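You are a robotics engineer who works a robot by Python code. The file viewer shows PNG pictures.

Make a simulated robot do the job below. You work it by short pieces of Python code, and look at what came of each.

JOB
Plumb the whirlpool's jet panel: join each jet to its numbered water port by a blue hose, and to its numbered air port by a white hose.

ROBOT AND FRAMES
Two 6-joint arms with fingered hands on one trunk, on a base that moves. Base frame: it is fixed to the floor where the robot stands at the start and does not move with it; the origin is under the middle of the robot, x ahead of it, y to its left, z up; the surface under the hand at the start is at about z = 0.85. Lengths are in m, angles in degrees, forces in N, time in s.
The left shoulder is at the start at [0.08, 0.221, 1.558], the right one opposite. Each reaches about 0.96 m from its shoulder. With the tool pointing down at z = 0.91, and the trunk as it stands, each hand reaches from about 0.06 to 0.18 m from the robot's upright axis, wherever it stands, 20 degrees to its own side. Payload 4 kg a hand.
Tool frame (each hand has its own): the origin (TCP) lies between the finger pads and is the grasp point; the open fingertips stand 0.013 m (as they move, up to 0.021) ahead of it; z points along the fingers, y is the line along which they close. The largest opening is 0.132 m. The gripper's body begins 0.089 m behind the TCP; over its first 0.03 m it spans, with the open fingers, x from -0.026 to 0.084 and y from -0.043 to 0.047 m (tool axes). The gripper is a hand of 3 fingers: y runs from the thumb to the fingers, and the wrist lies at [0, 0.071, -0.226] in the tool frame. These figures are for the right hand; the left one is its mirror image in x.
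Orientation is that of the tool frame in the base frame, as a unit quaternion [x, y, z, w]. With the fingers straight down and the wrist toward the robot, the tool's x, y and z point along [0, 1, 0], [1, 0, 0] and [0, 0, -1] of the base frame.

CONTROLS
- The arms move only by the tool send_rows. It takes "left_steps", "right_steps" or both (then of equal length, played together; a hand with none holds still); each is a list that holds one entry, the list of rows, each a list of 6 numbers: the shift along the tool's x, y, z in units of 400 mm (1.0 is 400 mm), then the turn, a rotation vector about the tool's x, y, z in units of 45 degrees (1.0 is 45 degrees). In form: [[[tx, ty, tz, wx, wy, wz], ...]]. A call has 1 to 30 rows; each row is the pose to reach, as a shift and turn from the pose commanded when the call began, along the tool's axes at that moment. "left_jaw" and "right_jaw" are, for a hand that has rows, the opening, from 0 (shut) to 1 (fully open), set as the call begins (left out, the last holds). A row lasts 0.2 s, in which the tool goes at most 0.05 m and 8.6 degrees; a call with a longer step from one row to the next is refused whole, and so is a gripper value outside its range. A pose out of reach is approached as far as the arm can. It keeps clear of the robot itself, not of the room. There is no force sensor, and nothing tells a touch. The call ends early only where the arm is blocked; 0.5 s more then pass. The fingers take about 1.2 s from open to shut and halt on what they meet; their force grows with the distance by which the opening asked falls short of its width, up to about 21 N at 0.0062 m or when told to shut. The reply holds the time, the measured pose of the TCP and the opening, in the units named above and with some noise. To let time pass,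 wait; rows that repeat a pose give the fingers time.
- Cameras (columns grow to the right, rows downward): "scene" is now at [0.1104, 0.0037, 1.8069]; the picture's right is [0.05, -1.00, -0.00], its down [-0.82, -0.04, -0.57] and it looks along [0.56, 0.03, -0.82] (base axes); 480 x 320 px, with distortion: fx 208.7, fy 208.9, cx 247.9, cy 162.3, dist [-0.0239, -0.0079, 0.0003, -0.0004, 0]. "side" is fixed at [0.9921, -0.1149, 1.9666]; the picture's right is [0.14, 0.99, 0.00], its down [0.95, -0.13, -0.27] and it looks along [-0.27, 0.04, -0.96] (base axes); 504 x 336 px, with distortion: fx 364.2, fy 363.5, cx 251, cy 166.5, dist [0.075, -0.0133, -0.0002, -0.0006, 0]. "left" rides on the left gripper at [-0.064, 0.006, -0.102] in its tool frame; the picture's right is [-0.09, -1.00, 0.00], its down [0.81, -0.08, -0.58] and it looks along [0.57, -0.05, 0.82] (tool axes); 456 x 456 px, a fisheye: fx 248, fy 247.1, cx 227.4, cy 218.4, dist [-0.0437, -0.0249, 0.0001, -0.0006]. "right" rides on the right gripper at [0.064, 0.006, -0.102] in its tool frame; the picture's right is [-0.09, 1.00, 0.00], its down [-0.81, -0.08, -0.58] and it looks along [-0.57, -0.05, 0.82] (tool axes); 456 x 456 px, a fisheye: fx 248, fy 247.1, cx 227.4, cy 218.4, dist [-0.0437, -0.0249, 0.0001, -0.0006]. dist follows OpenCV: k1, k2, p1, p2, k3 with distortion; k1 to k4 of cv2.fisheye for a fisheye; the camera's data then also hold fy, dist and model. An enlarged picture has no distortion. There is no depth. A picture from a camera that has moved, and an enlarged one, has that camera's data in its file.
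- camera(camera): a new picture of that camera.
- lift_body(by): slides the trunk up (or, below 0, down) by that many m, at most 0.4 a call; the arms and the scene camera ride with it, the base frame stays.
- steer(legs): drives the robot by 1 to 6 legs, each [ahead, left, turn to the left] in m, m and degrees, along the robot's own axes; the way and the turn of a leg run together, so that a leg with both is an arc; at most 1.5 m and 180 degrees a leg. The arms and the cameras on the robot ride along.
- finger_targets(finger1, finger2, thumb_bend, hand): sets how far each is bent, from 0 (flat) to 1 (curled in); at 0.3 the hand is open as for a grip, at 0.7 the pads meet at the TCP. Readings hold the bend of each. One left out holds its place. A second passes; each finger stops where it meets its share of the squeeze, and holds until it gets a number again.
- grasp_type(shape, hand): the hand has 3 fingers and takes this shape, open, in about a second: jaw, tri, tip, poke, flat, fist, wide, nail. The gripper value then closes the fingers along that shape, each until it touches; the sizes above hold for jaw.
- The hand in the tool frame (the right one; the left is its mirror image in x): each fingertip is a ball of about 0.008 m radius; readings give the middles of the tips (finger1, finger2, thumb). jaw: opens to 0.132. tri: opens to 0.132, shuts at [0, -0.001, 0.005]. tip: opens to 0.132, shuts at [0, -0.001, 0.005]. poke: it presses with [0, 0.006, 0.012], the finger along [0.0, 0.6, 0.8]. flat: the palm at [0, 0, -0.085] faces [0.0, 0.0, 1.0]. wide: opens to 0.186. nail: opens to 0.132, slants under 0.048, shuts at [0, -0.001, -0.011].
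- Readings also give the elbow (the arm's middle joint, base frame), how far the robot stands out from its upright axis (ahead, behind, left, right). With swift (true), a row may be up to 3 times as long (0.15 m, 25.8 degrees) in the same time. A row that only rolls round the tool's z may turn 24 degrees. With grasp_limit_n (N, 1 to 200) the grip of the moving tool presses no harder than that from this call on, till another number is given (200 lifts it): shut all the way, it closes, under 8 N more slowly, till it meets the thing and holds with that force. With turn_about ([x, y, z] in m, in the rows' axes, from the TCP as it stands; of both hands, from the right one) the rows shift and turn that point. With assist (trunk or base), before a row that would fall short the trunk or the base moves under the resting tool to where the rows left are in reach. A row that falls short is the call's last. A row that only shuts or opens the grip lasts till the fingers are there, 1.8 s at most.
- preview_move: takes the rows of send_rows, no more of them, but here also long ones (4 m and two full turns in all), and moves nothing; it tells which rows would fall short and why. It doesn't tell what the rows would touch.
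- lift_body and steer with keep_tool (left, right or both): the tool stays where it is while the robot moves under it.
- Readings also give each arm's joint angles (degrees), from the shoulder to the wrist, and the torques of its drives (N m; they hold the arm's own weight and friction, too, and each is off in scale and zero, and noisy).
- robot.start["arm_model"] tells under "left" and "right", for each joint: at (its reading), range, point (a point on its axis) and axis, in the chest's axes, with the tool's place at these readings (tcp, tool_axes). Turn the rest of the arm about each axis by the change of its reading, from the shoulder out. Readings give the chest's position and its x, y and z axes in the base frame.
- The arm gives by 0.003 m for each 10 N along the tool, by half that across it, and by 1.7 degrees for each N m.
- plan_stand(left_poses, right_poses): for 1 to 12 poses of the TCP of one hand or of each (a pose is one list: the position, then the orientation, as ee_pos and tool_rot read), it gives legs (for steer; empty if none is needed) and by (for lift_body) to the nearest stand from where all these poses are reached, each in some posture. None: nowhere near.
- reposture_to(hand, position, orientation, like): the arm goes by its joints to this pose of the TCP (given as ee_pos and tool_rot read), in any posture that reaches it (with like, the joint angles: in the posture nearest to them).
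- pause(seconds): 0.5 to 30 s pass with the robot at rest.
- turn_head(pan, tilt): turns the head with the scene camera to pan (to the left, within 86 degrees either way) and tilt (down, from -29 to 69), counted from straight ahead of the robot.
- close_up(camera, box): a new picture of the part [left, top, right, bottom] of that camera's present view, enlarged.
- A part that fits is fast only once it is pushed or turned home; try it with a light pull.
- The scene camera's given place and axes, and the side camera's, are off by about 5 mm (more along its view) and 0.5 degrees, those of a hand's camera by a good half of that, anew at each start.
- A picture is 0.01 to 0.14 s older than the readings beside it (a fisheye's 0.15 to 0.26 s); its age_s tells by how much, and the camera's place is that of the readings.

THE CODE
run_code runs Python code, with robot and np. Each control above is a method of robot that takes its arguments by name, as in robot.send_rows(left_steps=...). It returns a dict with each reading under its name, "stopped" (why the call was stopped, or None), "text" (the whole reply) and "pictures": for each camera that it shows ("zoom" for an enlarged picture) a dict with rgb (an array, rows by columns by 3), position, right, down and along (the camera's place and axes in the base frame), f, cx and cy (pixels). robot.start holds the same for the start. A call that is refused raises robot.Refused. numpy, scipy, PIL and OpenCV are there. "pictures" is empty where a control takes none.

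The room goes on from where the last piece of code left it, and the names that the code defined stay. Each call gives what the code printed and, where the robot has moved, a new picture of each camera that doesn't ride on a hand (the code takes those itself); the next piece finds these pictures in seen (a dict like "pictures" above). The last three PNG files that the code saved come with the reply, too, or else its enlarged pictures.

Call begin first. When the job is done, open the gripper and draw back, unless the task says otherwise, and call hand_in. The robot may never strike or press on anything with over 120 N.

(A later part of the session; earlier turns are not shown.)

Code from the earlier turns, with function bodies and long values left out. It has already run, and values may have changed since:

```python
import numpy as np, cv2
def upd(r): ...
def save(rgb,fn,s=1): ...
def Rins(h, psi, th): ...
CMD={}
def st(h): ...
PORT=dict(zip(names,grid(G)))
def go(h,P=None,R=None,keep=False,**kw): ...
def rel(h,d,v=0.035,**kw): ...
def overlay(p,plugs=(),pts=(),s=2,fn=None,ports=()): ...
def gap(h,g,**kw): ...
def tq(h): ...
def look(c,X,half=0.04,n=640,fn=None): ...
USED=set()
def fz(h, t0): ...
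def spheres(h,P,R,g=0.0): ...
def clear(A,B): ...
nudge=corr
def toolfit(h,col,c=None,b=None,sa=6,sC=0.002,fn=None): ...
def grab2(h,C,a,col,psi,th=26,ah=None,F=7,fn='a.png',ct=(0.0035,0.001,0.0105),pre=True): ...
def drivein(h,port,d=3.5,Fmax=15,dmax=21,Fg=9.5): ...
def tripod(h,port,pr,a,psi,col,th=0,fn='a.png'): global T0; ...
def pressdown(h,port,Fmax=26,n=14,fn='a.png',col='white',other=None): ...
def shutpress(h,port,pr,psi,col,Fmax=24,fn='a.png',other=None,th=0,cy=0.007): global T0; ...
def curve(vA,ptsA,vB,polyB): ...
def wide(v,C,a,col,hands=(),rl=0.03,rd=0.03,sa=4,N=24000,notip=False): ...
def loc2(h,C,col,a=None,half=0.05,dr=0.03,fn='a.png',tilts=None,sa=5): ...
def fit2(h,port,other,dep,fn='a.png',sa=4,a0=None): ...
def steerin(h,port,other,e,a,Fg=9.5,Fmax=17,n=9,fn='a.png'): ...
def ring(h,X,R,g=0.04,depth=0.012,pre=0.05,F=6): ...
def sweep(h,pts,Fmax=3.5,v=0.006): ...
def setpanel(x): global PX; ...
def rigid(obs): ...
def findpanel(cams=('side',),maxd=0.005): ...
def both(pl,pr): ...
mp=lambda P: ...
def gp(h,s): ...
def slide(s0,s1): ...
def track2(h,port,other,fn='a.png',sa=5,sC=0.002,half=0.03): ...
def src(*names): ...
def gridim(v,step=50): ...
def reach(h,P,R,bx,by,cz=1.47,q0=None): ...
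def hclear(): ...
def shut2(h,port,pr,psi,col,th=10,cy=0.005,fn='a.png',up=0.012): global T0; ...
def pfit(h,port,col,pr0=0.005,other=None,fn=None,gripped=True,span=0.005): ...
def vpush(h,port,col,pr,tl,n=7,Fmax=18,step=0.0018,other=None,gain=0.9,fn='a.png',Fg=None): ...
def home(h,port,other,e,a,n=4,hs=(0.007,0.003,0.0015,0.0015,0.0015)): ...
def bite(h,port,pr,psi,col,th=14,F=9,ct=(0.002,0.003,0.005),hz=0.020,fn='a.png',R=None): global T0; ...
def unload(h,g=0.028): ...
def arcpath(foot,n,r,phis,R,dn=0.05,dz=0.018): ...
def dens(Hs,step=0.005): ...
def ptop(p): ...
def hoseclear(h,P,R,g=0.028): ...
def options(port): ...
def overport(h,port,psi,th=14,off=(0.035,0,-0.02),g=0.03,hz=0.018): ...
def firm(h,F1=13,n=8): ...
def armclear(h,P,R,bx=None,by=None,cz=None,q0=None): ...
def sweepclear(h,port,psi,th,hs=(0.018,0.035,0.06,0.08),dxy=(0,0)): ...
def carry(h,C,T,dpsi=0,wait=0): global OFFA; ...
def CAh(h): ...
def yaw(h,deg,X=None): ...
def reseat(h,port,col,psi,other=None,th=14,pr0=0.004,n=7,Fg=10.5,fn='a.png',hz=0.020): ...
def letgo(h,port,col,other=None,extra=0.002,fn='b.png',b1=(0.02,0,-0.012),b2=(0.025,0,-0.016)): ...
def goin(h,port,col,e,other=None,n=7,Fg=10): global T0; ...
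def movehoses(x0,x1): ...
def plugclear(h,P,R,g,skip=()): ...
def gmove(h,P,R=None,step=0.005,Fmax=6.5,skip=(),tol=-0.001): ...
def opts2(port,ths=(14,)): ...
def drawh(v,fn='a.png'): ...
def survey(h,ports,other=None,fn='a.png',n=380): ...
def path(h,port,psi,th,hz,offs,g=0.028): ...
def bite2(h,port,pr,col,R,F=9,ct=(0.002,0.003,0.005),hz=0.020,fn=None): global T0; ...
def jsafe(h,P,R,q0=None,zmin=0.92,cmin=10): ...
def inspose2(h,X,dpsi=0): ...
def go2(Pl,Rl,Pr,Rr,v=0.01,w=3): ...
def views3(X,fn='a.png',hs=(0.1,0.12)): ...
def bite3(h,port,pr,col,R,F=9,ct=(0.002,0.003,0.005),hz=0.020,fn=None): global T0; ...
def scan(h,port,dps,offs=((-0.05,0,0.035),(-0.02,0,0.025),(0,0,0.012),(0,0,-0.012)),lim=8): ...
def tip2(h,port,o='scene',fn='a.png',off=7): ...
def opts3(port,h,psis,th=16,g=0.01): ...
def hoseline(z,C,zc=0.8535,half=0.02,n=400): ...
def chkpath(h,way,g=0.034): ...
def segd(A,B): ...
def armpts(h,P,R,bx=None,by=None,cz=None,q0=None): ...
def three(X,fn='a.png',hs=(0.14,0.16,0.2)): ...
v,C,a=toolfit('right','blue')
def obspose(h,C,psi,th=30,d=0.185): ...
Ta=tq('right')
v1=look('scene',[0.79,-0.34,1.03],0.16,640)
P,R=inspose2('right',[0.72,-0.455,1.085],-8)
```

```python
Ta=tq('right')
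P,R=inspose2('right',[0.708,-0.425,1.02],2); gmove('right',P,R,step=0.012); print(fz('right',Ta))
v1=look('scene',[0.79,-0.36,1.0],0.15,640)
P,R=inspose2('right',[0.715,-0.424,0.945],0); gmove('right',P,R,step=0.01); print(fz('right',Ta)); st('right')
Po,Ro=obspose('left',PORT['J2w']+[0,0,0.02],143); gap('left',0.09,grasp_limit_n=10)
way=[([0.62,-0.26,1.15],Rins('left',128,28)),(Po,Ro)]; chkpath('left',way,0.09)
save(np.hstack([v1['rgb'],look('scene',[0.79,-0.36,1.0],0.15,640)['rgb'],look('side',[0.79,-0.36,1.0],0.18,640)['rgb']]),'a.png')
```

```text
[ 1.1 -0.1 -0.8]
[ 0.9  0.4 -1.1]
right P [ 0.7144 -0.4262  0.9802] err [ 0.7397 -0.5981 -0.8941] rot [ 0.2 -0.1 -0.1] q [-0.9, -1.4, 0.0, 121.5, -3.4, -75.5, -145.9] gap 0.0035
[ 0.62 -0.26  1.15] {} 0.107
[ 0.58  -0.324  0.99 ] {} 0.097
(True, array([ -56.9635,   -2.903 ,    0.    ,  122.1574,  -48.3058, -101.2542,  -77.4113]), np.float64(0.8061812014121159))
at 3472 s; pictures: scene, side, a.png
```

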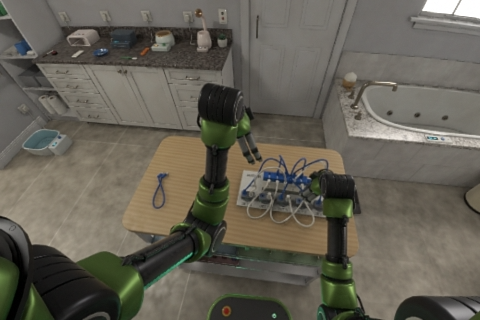

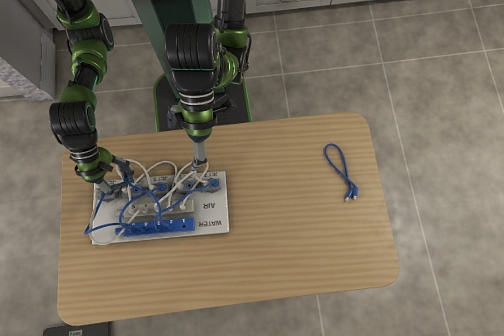

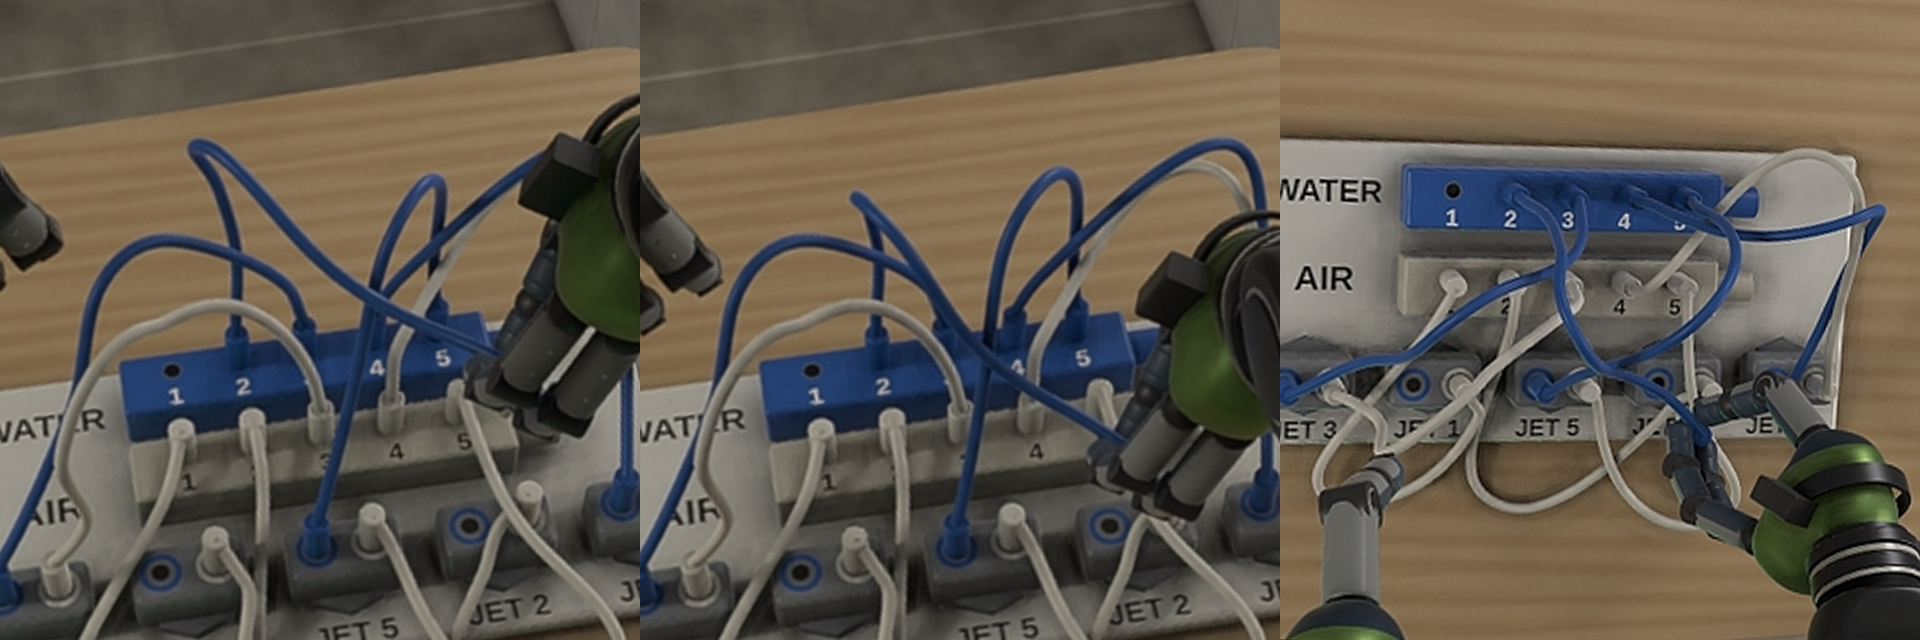

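```python
Po,Ro=obspose('left',PORT['J2w']+[0,0,0.02],141)
way=[([0.65,-0.26,1.12],Rins('left',122,25)),([0.60,-0.31,1.04],Rins('left',136,29)),(Po,Ro)]; chkpath('left',way,0.09)
for P,R in way: go('left',P,R,v=0.02)
P,R=inspose2('right',PORT['J2w']+[-0.001,0,0.018],0); gmove('right',P,R,step=0.006); print(fz('right',Ta))
upd(robot.pause(seconds=0.5))
e,a=track2('right','J2w','left')
```

```text
[ 0.65 -0.26  1.12] {} 0.114
[ 0.6  -0.31  1.04] {} 0.094
[ 0.583 -0.319  0.99 ] {} 0.093
(True, array([-55.452 ,  -3.7468,   0.    , 123.0428, -46.9618, -99.0174, -79.5368]), np.float64(1.2953757242165693))
[ 1.9  0.4 -2.7]
tip-port [ 3.7  1.8 18. ] a [ 0.188  0.083 -0.979] 13.6 [(52, 0.1), (66, 0.03)] hold [ 2.4 -0.6 11.5] [ 0.19 -0.13  0.97] [None, None]
at 3482 s; pictures: scene, side, a.png
```

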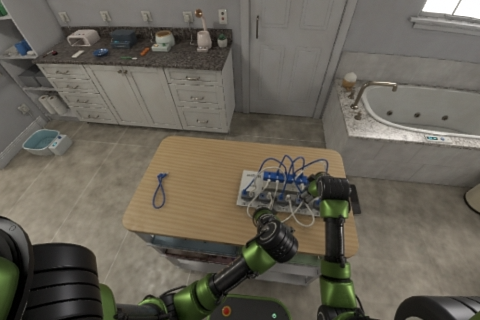

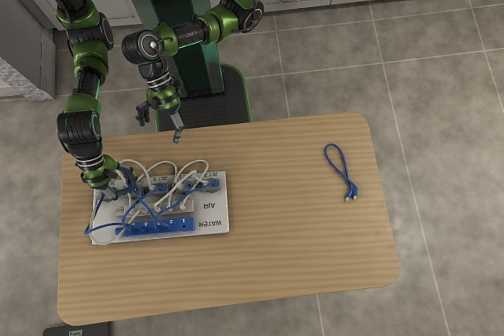

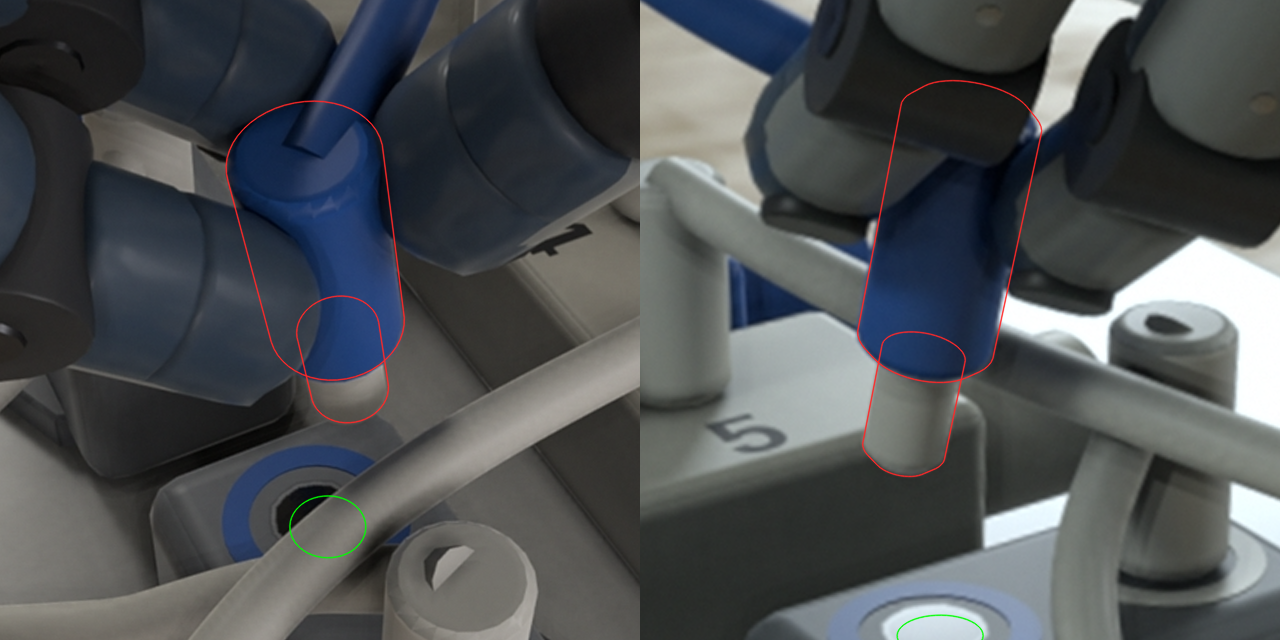

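```python
nudge('right',e,a,0.009,rot=True,gain=0.8); upd(robot.pause(seconds=0.6))
e,a=track2('right','J2w','left'); print(fz('right',Ta)); st('right')
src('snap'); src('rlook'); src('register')
```

```text
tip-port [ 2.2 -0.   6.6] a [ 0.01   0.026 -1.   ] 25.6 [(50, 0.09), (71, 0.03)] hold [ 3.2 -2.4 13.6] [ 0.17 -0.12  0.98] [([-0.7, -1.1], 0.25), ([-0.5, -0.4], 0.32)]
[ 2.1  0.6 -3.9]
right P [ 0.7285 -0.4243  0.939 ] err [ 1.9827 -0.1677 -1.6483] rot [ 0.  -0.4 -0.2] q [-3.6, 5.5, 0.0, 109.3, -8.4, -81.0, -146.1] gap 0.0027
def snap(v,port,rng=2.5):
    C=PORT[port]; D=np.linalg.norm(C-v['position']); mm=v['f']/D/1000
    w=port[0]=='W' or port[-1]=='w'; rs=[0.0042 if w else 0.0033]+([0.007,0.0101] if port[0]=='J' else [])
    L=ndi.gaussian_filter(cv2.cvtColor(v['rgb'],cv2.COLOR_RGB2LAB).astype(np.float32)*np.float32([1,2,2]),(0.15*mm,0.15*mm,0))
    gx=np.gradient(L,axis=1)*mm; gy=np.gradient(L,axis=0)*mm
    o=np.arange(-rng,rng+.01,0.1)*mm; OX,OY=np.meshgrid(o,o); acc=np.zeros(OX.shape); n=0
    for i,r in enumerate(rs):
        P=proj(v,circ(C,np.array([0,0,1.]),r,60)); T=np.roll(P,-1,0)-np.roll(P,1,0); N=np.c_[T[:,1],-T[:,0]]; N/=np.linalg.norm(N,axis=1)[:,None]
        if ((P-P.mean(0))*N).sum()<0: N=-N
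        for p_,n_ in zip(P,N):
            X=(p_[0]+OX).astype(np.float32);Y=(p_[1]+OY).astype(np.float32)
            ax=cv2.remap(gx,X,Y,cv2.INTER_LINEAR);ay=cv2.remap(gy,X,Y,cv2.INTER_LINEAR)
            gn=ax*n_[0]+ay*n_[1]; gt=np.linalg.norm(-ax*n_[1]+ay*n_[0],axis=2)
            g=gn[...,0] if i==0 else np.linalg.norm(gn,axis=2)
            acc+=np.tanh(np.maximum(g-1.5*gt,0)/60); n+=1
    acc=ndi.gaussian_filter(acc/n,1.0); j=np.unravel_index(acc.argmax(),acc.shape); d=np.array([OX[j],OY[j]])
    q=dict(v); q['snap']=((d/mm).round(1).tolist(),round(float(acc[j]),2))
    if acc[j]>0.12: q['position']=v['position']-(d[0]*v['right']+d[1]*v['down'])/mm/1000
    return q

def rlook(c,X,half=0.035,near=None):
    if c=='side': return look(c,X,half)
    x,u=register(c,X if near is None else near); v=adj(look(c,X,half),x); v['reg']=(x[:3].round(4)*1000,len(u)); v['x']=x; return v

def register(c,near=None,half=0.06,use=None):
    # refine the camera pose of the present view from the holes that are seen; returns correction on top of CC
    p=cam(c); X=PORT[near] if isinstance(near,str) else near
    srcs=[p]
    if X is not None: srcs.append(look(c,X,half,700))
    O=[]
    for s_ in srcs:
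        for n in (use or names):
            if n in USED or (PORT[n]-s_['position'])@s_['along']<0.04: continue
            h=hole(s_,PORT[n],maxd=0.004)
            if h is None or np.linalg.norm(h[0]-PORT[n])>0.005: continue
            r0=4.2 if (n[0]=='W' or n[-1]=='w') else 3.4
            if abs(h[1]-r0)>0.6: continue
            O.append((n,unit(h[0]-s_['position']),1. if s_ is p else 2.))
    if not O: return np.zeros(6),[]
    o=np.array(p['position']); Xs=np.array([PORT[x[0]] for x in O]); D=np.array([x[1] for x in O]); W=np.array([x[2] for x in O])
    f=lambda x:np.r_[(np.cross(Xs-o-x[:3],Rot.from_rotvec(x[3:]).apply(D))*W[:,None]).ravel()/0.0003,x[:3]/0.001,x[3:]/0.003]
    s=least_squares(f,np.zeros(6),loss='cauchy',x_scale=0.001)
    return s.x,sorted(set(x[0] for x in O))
at 3484 s; pictures: scene, side, a.png
```

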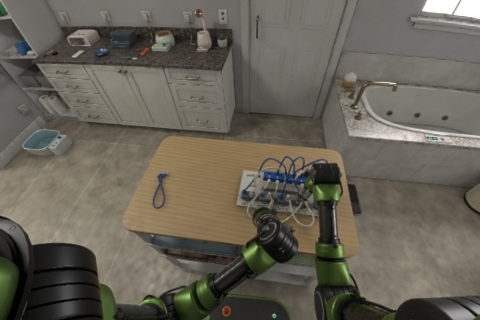

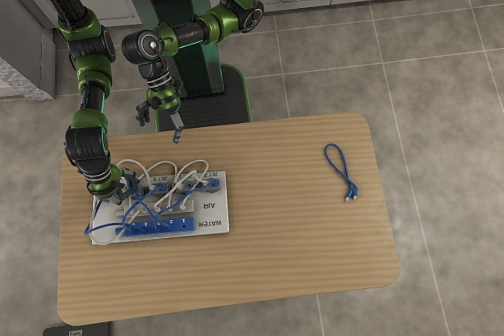

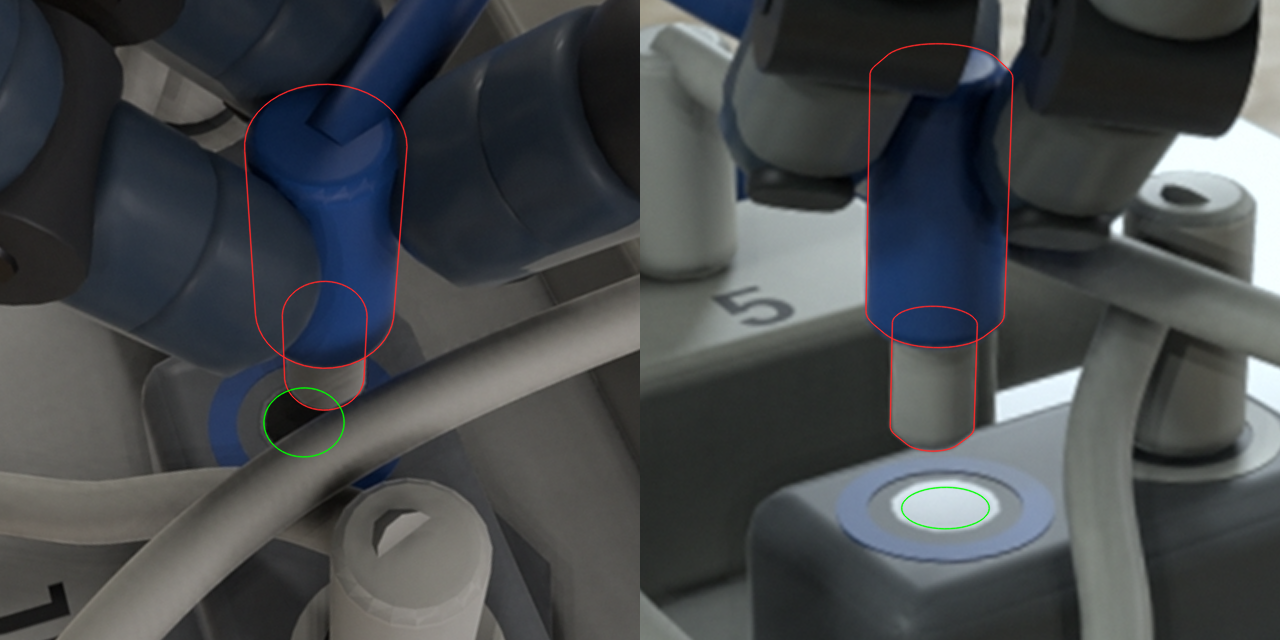

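```python
e,a=home('right','J2w','left',e,a,n=3,hs=(0.003,0.0018,0.0018)); print(fz('right',Ta))
```

```text
tip-port [0.5 0.4 3.1] a [ 0.003 -0.002 -1.   ] 25.6 [(49, 0.07), (64, 0.03)] hold [ 2.9 -1.9 13.6] [ 0.17 -0.13  0.98] [([-0.7, -1.1], 0.19), ([-0.5, -0.4], 0.27)]
tip-port [-0.4  0.5  1.8] a [-0.001  0.003 -1.   ] 22.0 [(46, 0.08), (61, 0.03)] hold [ 3.  -1.4 13.6] [ 0.16 -0.12  0.98] [([-0.8, -1.3], 0.15), ([-0.5, -0.4], 0.28)]
[ 1.9  0.7 -3.6]
at 3487 s; pictures: scene, side, a.png
```

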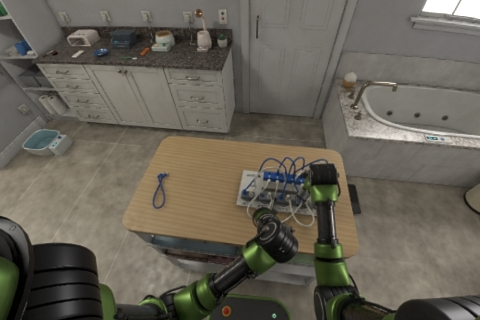

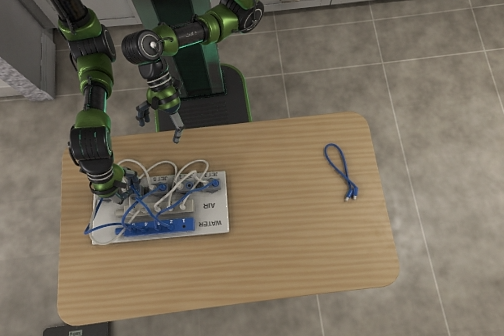

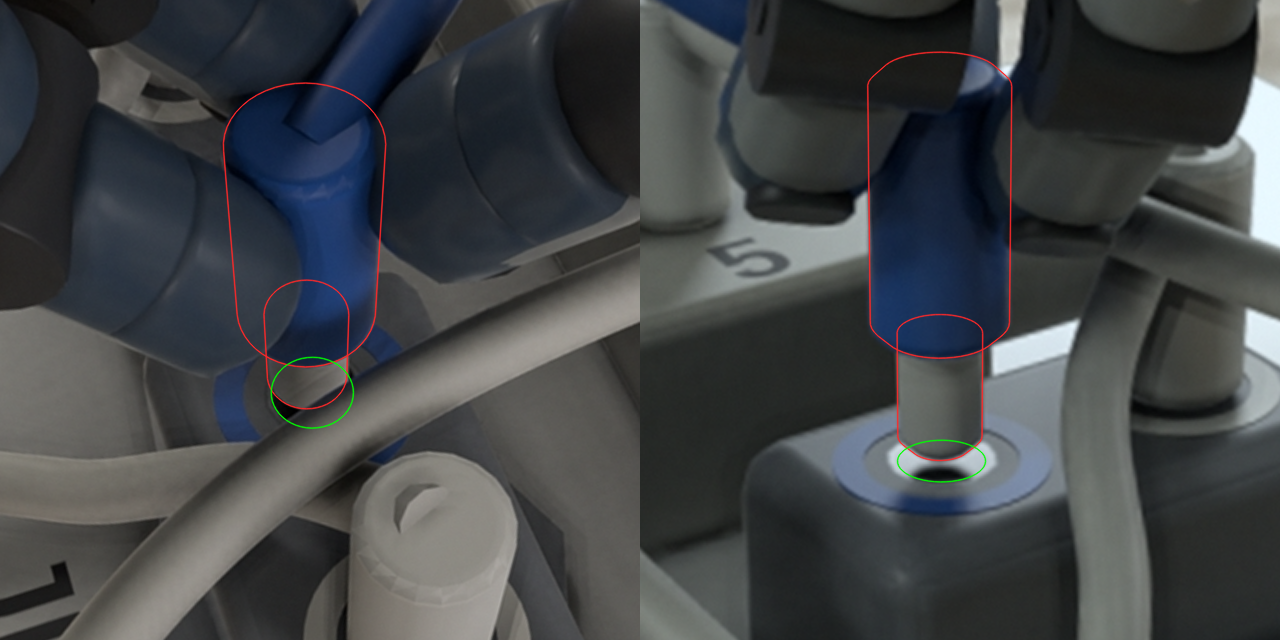

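```python
pr,tl=goin('right','J2w','blue',e,other='left',n=5,Fg=11)
```

```text
F [ 0.  -0.3  3.3]
entered 9.6 [-2.7  1.2] 2
pr 8.7 lean [-3.3  0.1] sc 4 F [-1.5 -0.9  4.6] err [ 1.1 -0.7  3. ] [[12.0, 9.0, 5.0], [-12.0, 0.0, 4.0], [0.0, -10.0, 3.0]]
pr 7.2 lean [-2.8 -0.4] sc 4 F [-2.3 -0.9  6.5] err [ 0.9 -1.   3.1] [[12.0, 9.0, 5.0], [-12.0, 0.0, 4.0], [0.0, -9.0, 3.0]]
pr 5.6 lean [0.2 0.6] sc 7 F [-3.1 -1.2  9. ] err [ 0.3 -1.5  2.8] [[12.0, 10.0, 4.0], [-12.0, 0.0, 4.0], [0.0, -9.0, 3.0]]
pr 4.9 lean [0.4 0.2] sc 5 F [-2.9 -1.3 11.4] err [ 1.3 -1.   5. ] [[12.0, 10.0, 4.0], [-12.0, 0.0, 4.0], [0.0, -8.0, 2.0]]
pr 2.2 lean [ 0.6 -3.3] sc -1 F [-3.1 -1.4 12.4] err [2.9 0.  4.6] [[12.0, 10.0, 4.0], [-12.0, 0.0, 4.0], [0.0, -8.0, 2.0]]
at 3493 s; pictures: scene, side, b.png, a.png
```

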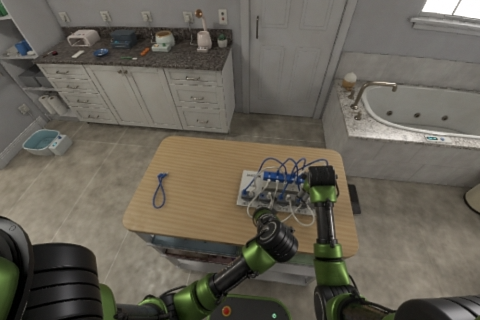

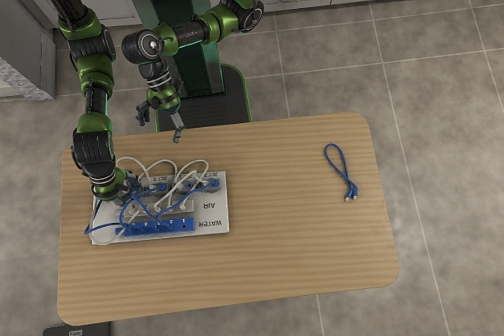

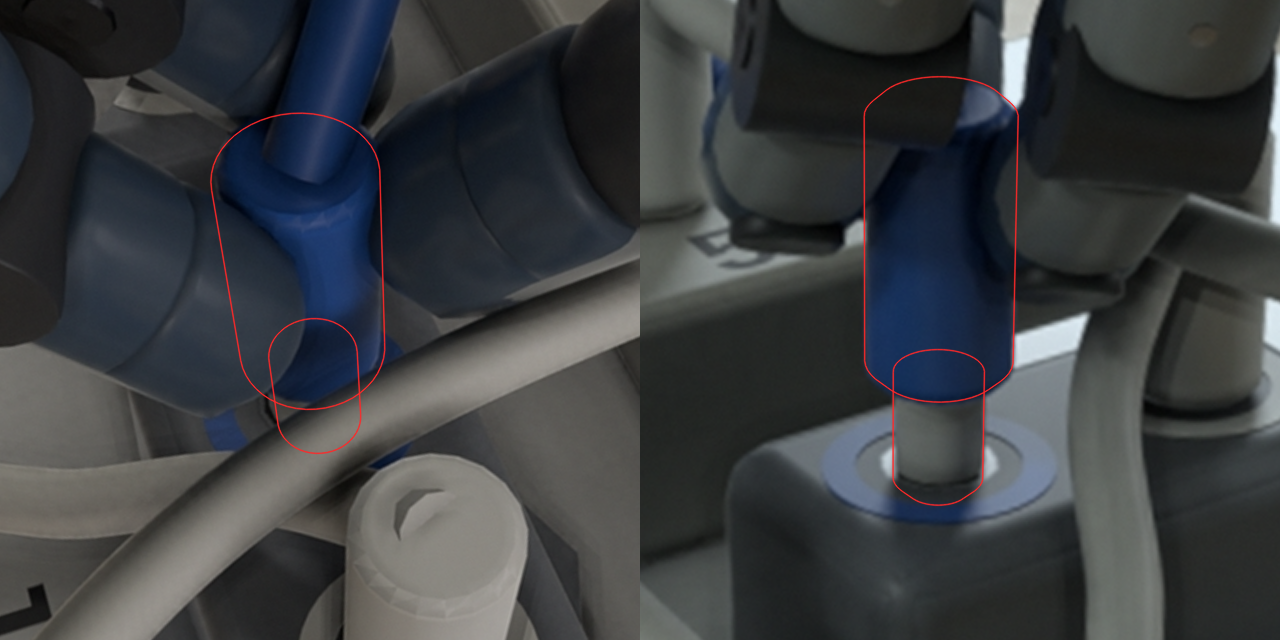

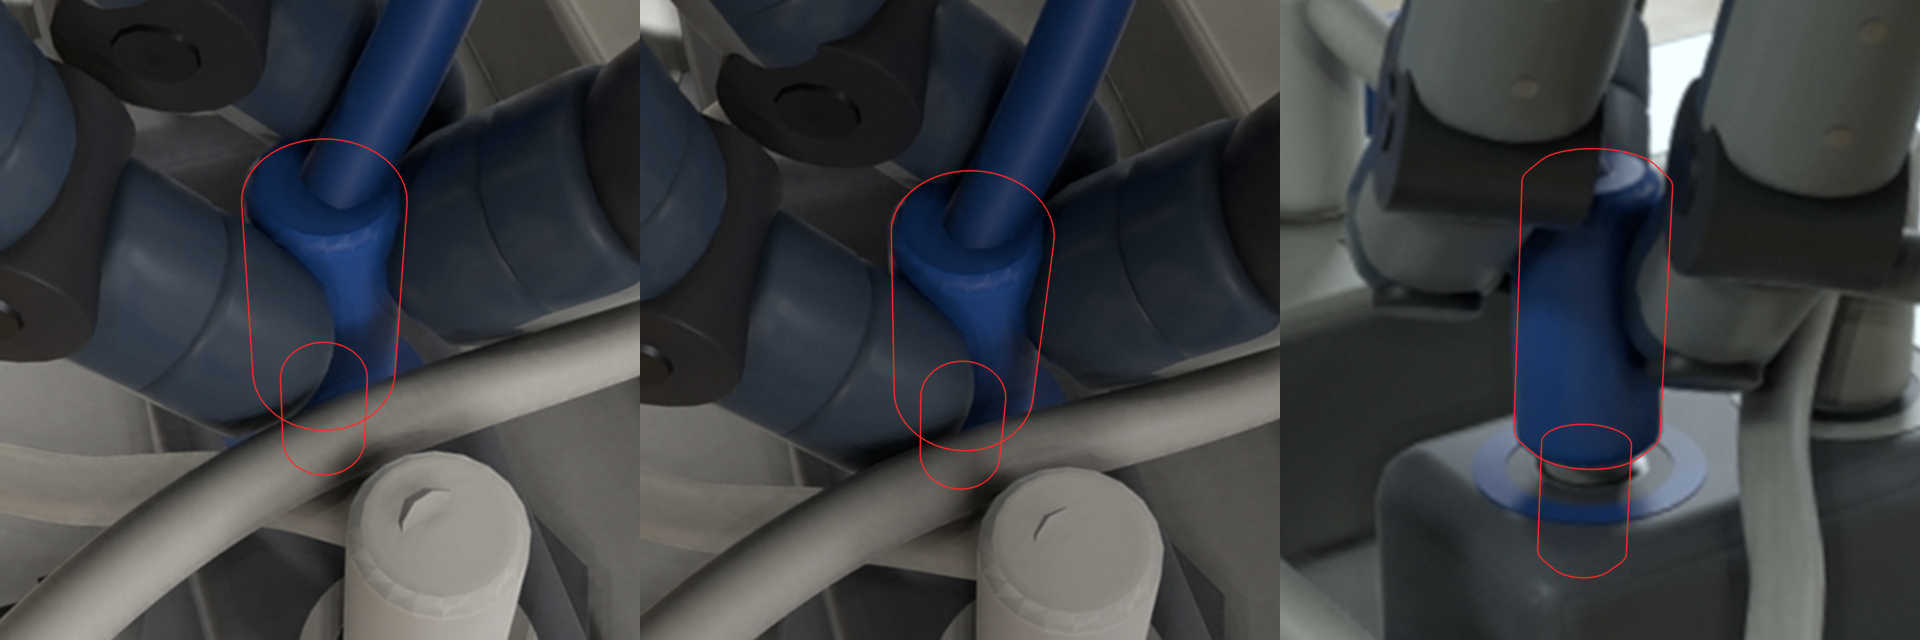

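```python
pr,tl=vpush('right','J2w','blue',pr,tl*0,n=2,Fmax=18,step=0.0022,gain=0.0,other='left')
```

```text
pr 1.4 lean [ 0.9 -0.1] sc 2 F [-3.  -1.1 12.7] err [ 3.  -1.8  3.7] [[12.0, 10.0, 4.0], [-12.0, 0.0, 4.0], [0.0, -8.0, 2.0]]
pr 0.3 lean [-1.9 -1. ] sc 0 F [-1.8 -1.3 17.1] err [ 2.1 -1.2  5.8] [[12.0, 11.0, 5.0], [-12.0, -1.0, 4.0], [0.0, -8.0, 2.0]]
at 3494 s; pictures: scene, side, a.png
```

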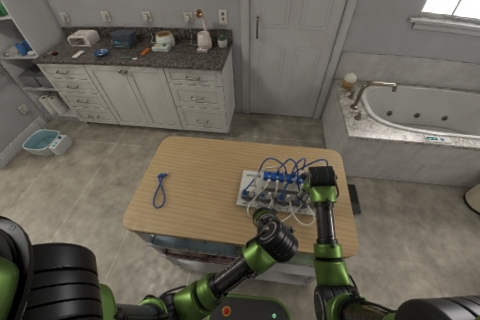

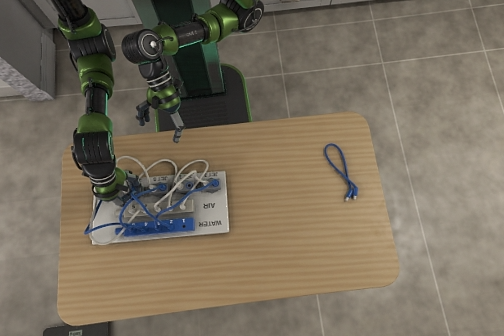

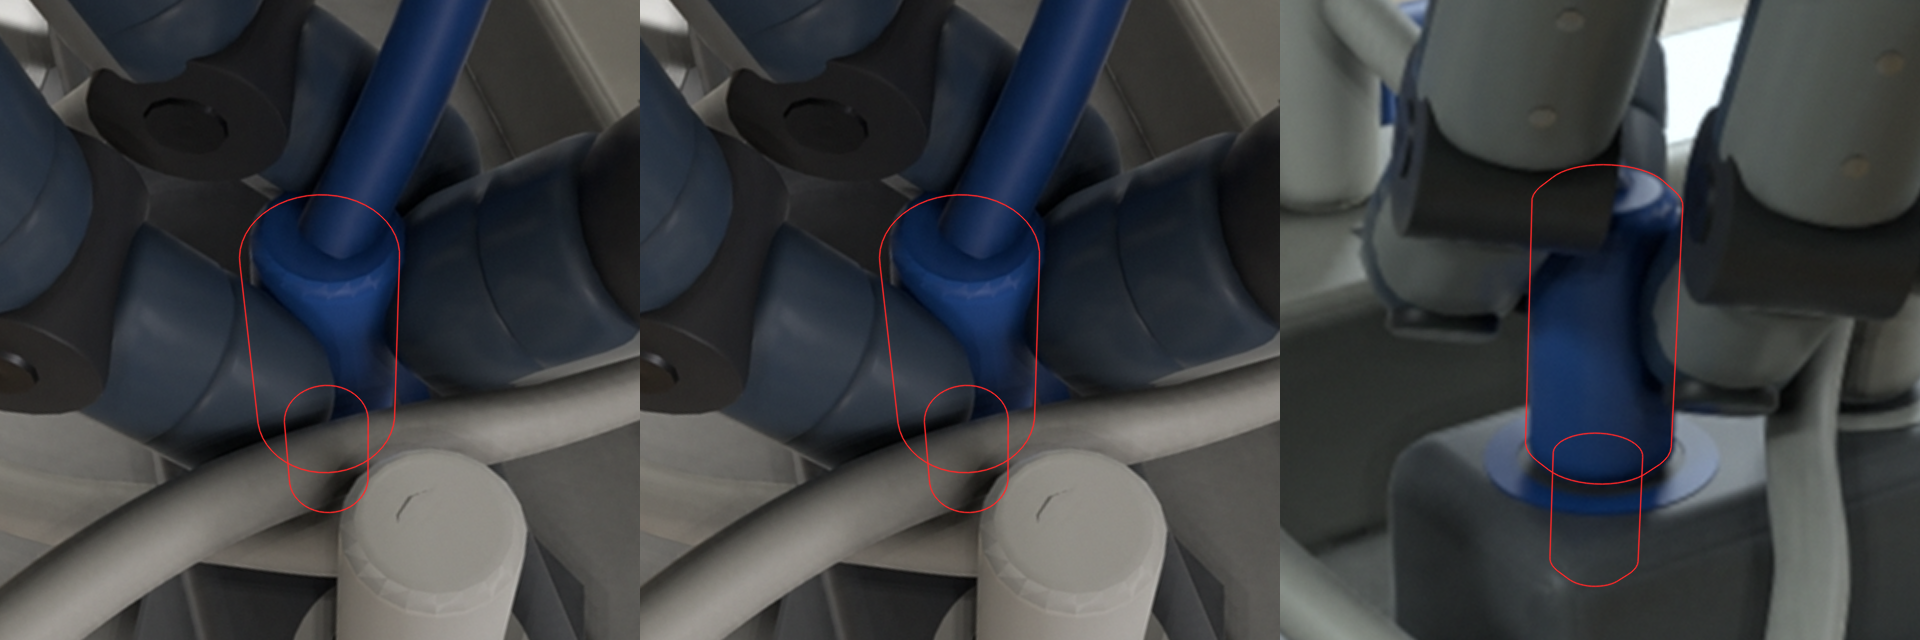

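```python
unload('right',0.02); USED.add('J2w')
P0=CMD['right'][0].copy(); Ta=tq('right')
gmove('right',P0+[0,0,0.016],step=0.004,skip=('J2w',))
survey('right',['J2w'],other='left',fn='a.png',n=600)
save(np.hstack([look('right',PORT['J2w']+[0,0,0.03],0.06,640)['rgb'],look('left',PORT['J2w']+[0,0,0.03],0.06,640)['rgb'],look('scene',PORT['J2w']+np.array([0.03,0.03,0.06]),0.12,640)['rgb']]),'b.png')
print(np.degrees(np.arctan2(*(CMD['right'][1]@[1,0,0])[[1,0]])))
```

```text
unloaded -0.3 [[12.0, 18.0, 5.0], [-12.0, 19.0, 4.0], [-0.0, -20.0, 5.0]]
J2w proud -0.1 [-0.7  0.5] 22
-117.41928494707493
at 3502 s; pictures: scene, side, a.png, b.png
```

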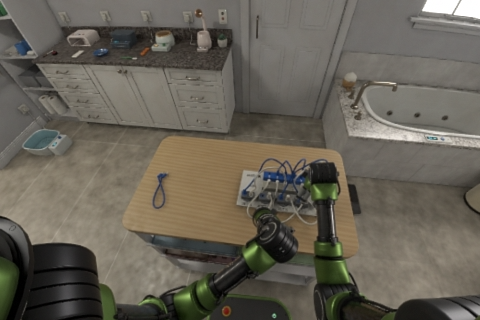

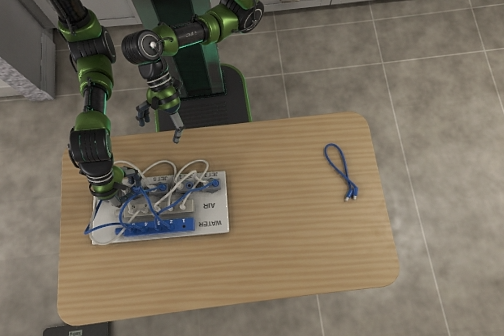

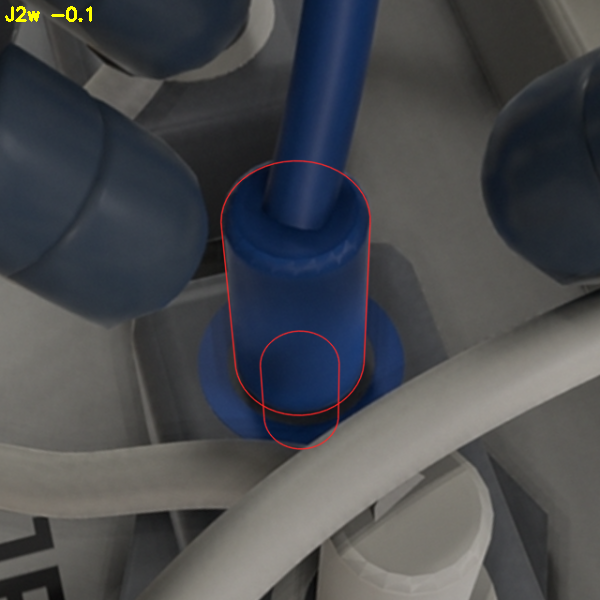

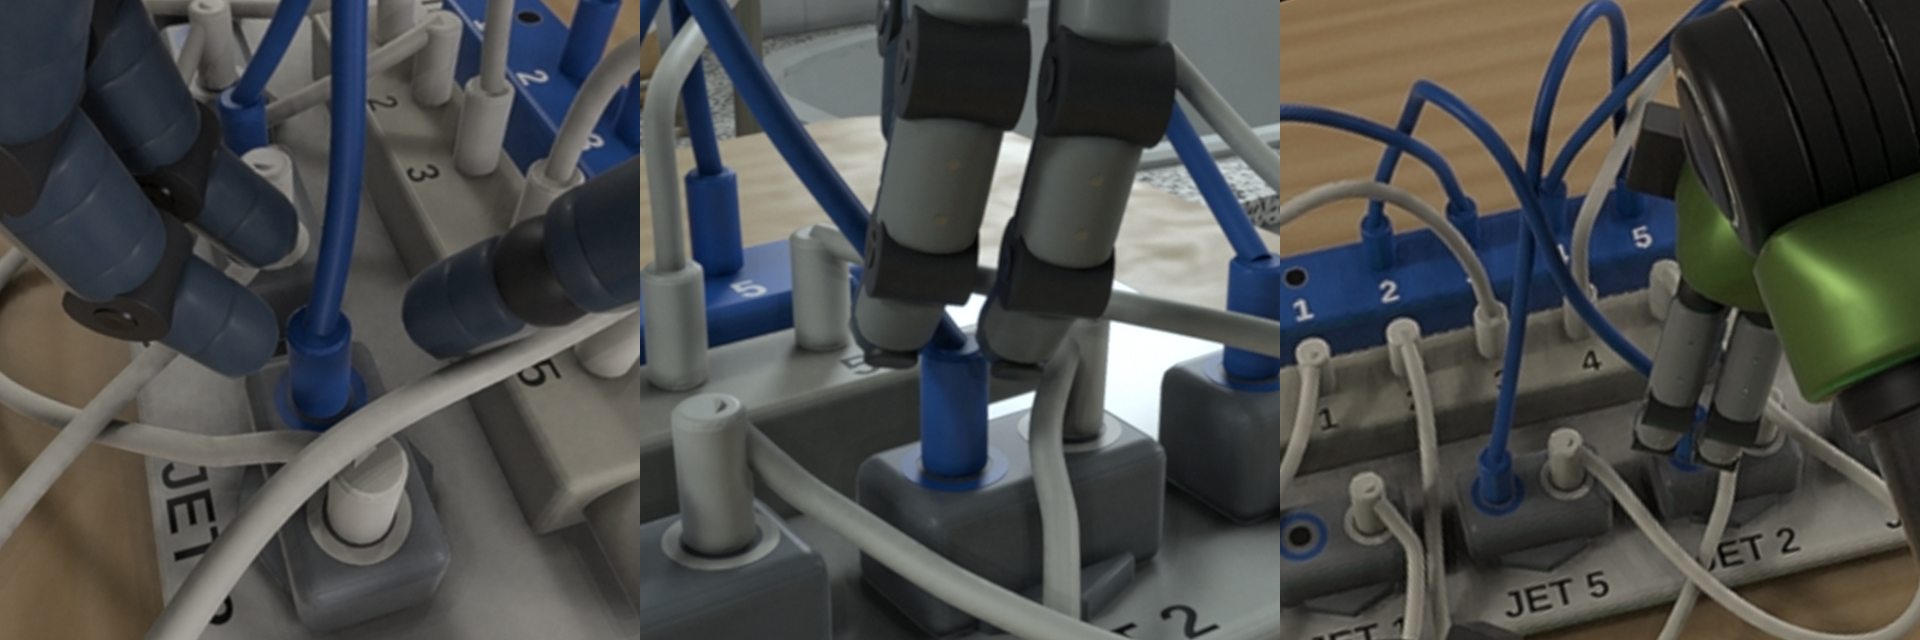

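```python
P0=CMD['right'][0].copy(); u=np.array([np.cos(np.radians(243)),np.sin(np.radians(243)),0])
gmove('right',P0+u*0.006+[0,0,0.02],step=0.005,skip=('J2w',))
gmove('right',P0+u*0.05+[0,0,0.04],step=0.008)
go('right',P0+u*0.12+[0,-0.02,0.10],Rins('right',235,22),v=0.02)
survey('left',['J2w','J2a','J5a','J5w','J4w','A5','A4','A3','W5','W4'],fn='a.png')
look('side',[0.78,-0.36,0.9],0.25,1000,'b.png');
```

```text
J2w proud 0.3 [-2.5  1.6] 15
J2a proud 4.3 [-0.3 -1.8] 8
J5a proud 0.8 [-1.5  1.7] 12
J5w proud 0.2 [-0.2 -1. ] 15
J4w proud 0.3 [0.3 1.1] 10
A5 proud 0.4 [-0.7  2.7] 10
A4 proud 0.4 [-1.1 -0. ] 14
A3 proud 0.2 [-1.4  2.2] 10
W5 proud 0.8 [-1.8  3.5] 13
W4 proud -1.3 [-1.5 -1.9] 3
at 3513 s; pictures: scene, side, a.png, b.png
```

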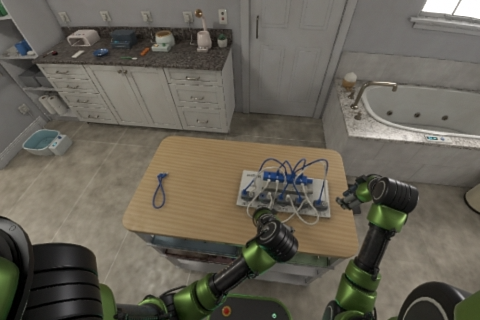

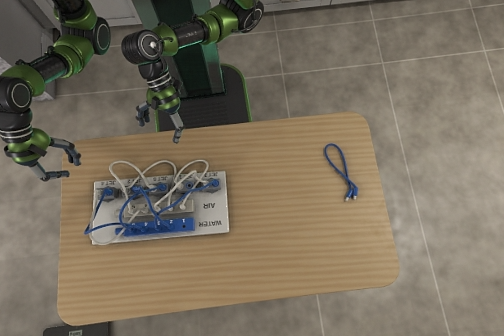

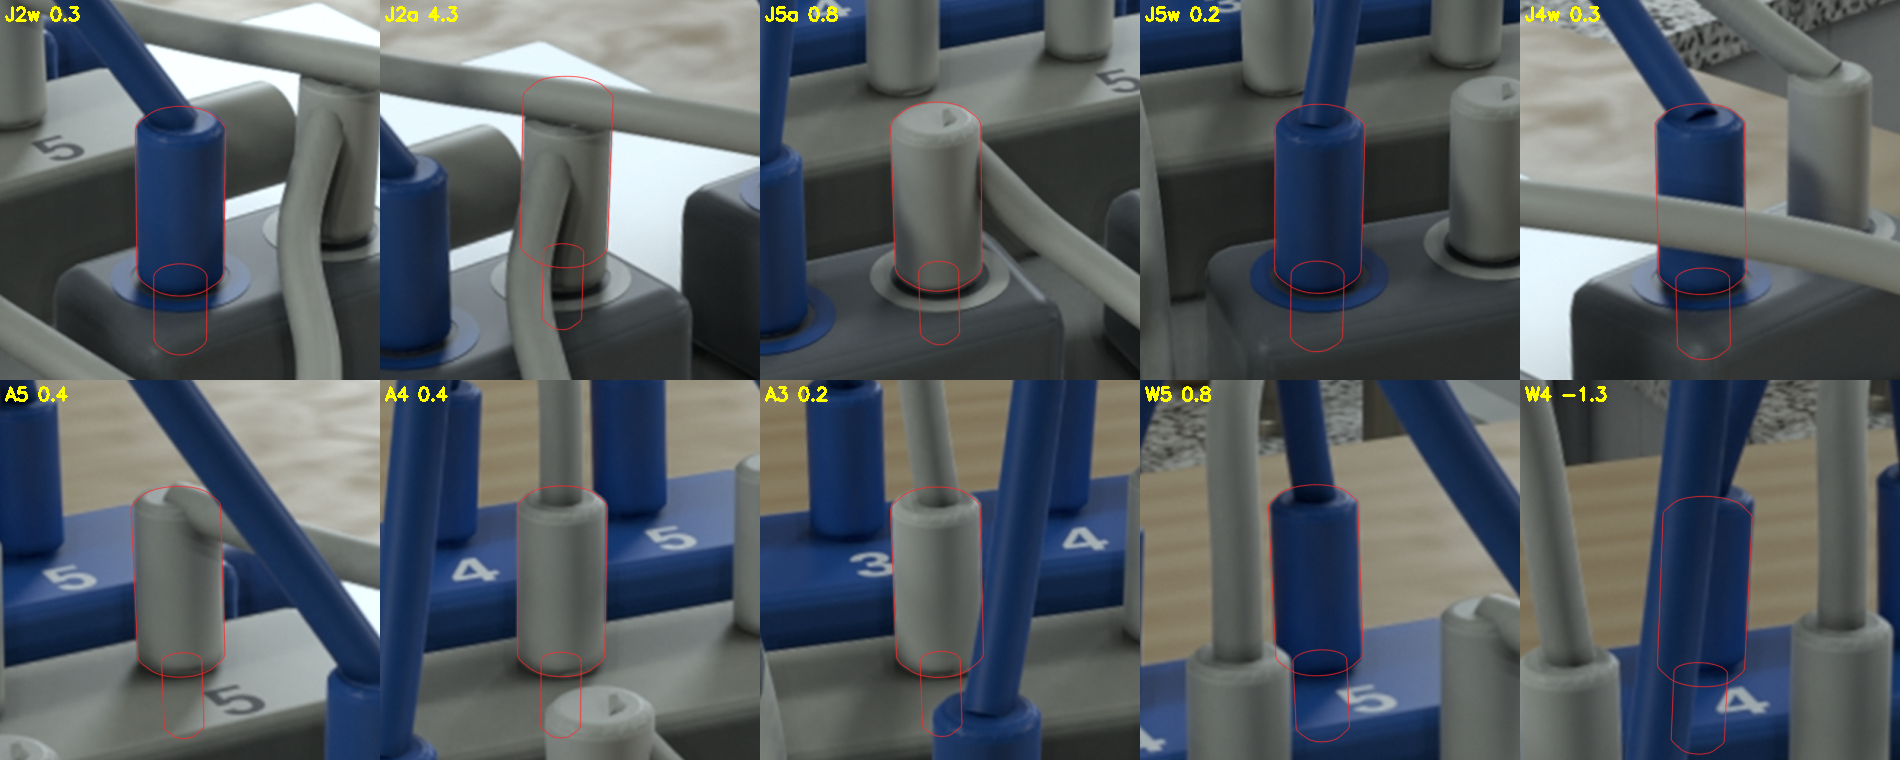

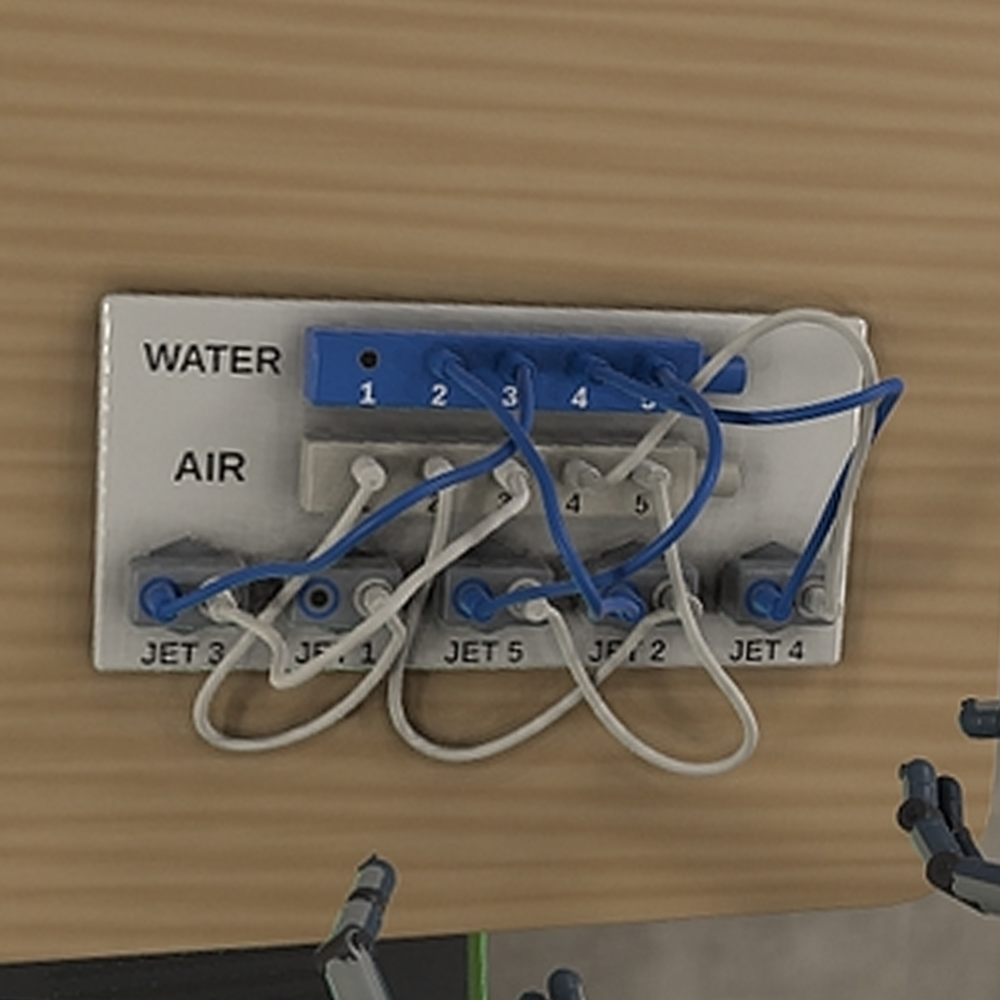

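```python
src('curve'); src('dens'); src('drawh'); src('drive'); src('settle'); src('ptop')
go('left',[0.58,-0.20,1.10],Rins('left',135,25),v=0.025)
X=np.array([0.79,-0.33,0.98])
V1=look('side',X,0.17,900); V2=look('scene',X,0.17,900)
save(np.hstack([gridim(V1),gridim(V2)]),'a.png')
```

```text
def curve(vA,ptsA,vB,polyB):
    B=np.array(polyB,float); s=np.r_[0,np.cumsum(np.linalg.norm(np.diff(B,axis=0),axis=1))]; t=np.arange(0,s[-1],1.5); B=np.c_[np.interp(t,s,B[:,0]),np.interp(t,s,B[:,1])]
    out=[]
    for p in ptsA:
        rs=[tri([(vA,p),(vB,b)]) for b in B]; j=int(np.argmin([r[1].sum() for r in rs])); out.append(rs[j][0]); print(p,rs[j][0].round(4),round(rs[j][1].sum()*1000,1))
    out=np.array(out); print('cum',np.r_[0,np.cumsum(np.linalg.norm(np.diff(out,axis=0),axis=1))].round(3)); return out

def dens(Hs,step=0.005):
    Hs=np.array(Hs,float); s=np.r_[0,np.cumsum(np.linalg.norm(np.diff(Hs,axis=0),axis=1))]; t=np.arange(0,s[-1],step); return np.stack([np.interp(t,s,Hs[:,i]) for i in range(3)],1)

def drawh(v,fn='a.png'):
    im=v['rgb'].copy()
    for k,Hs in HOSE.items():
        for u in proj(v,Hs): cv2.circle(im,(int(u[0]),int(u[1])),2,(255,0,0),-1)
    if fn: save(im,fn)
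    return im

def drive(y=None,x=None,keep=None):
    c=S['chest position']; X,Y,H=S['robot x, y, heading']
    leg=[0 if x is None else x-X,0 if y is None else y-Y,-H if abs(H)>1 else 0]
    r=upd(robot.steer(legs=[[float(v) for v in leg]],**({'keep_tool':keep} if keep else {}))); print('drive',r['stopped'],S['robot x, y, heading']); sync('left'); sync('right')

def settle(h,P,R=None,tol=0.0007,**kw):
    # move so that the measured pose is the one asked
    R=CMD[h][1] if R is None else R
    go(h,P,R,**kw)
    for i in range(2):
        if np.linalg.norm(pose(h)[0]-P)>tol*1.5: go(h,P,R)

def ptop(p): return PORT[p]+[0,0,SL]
at 3515 s; pictures: scene, side, a.png
```

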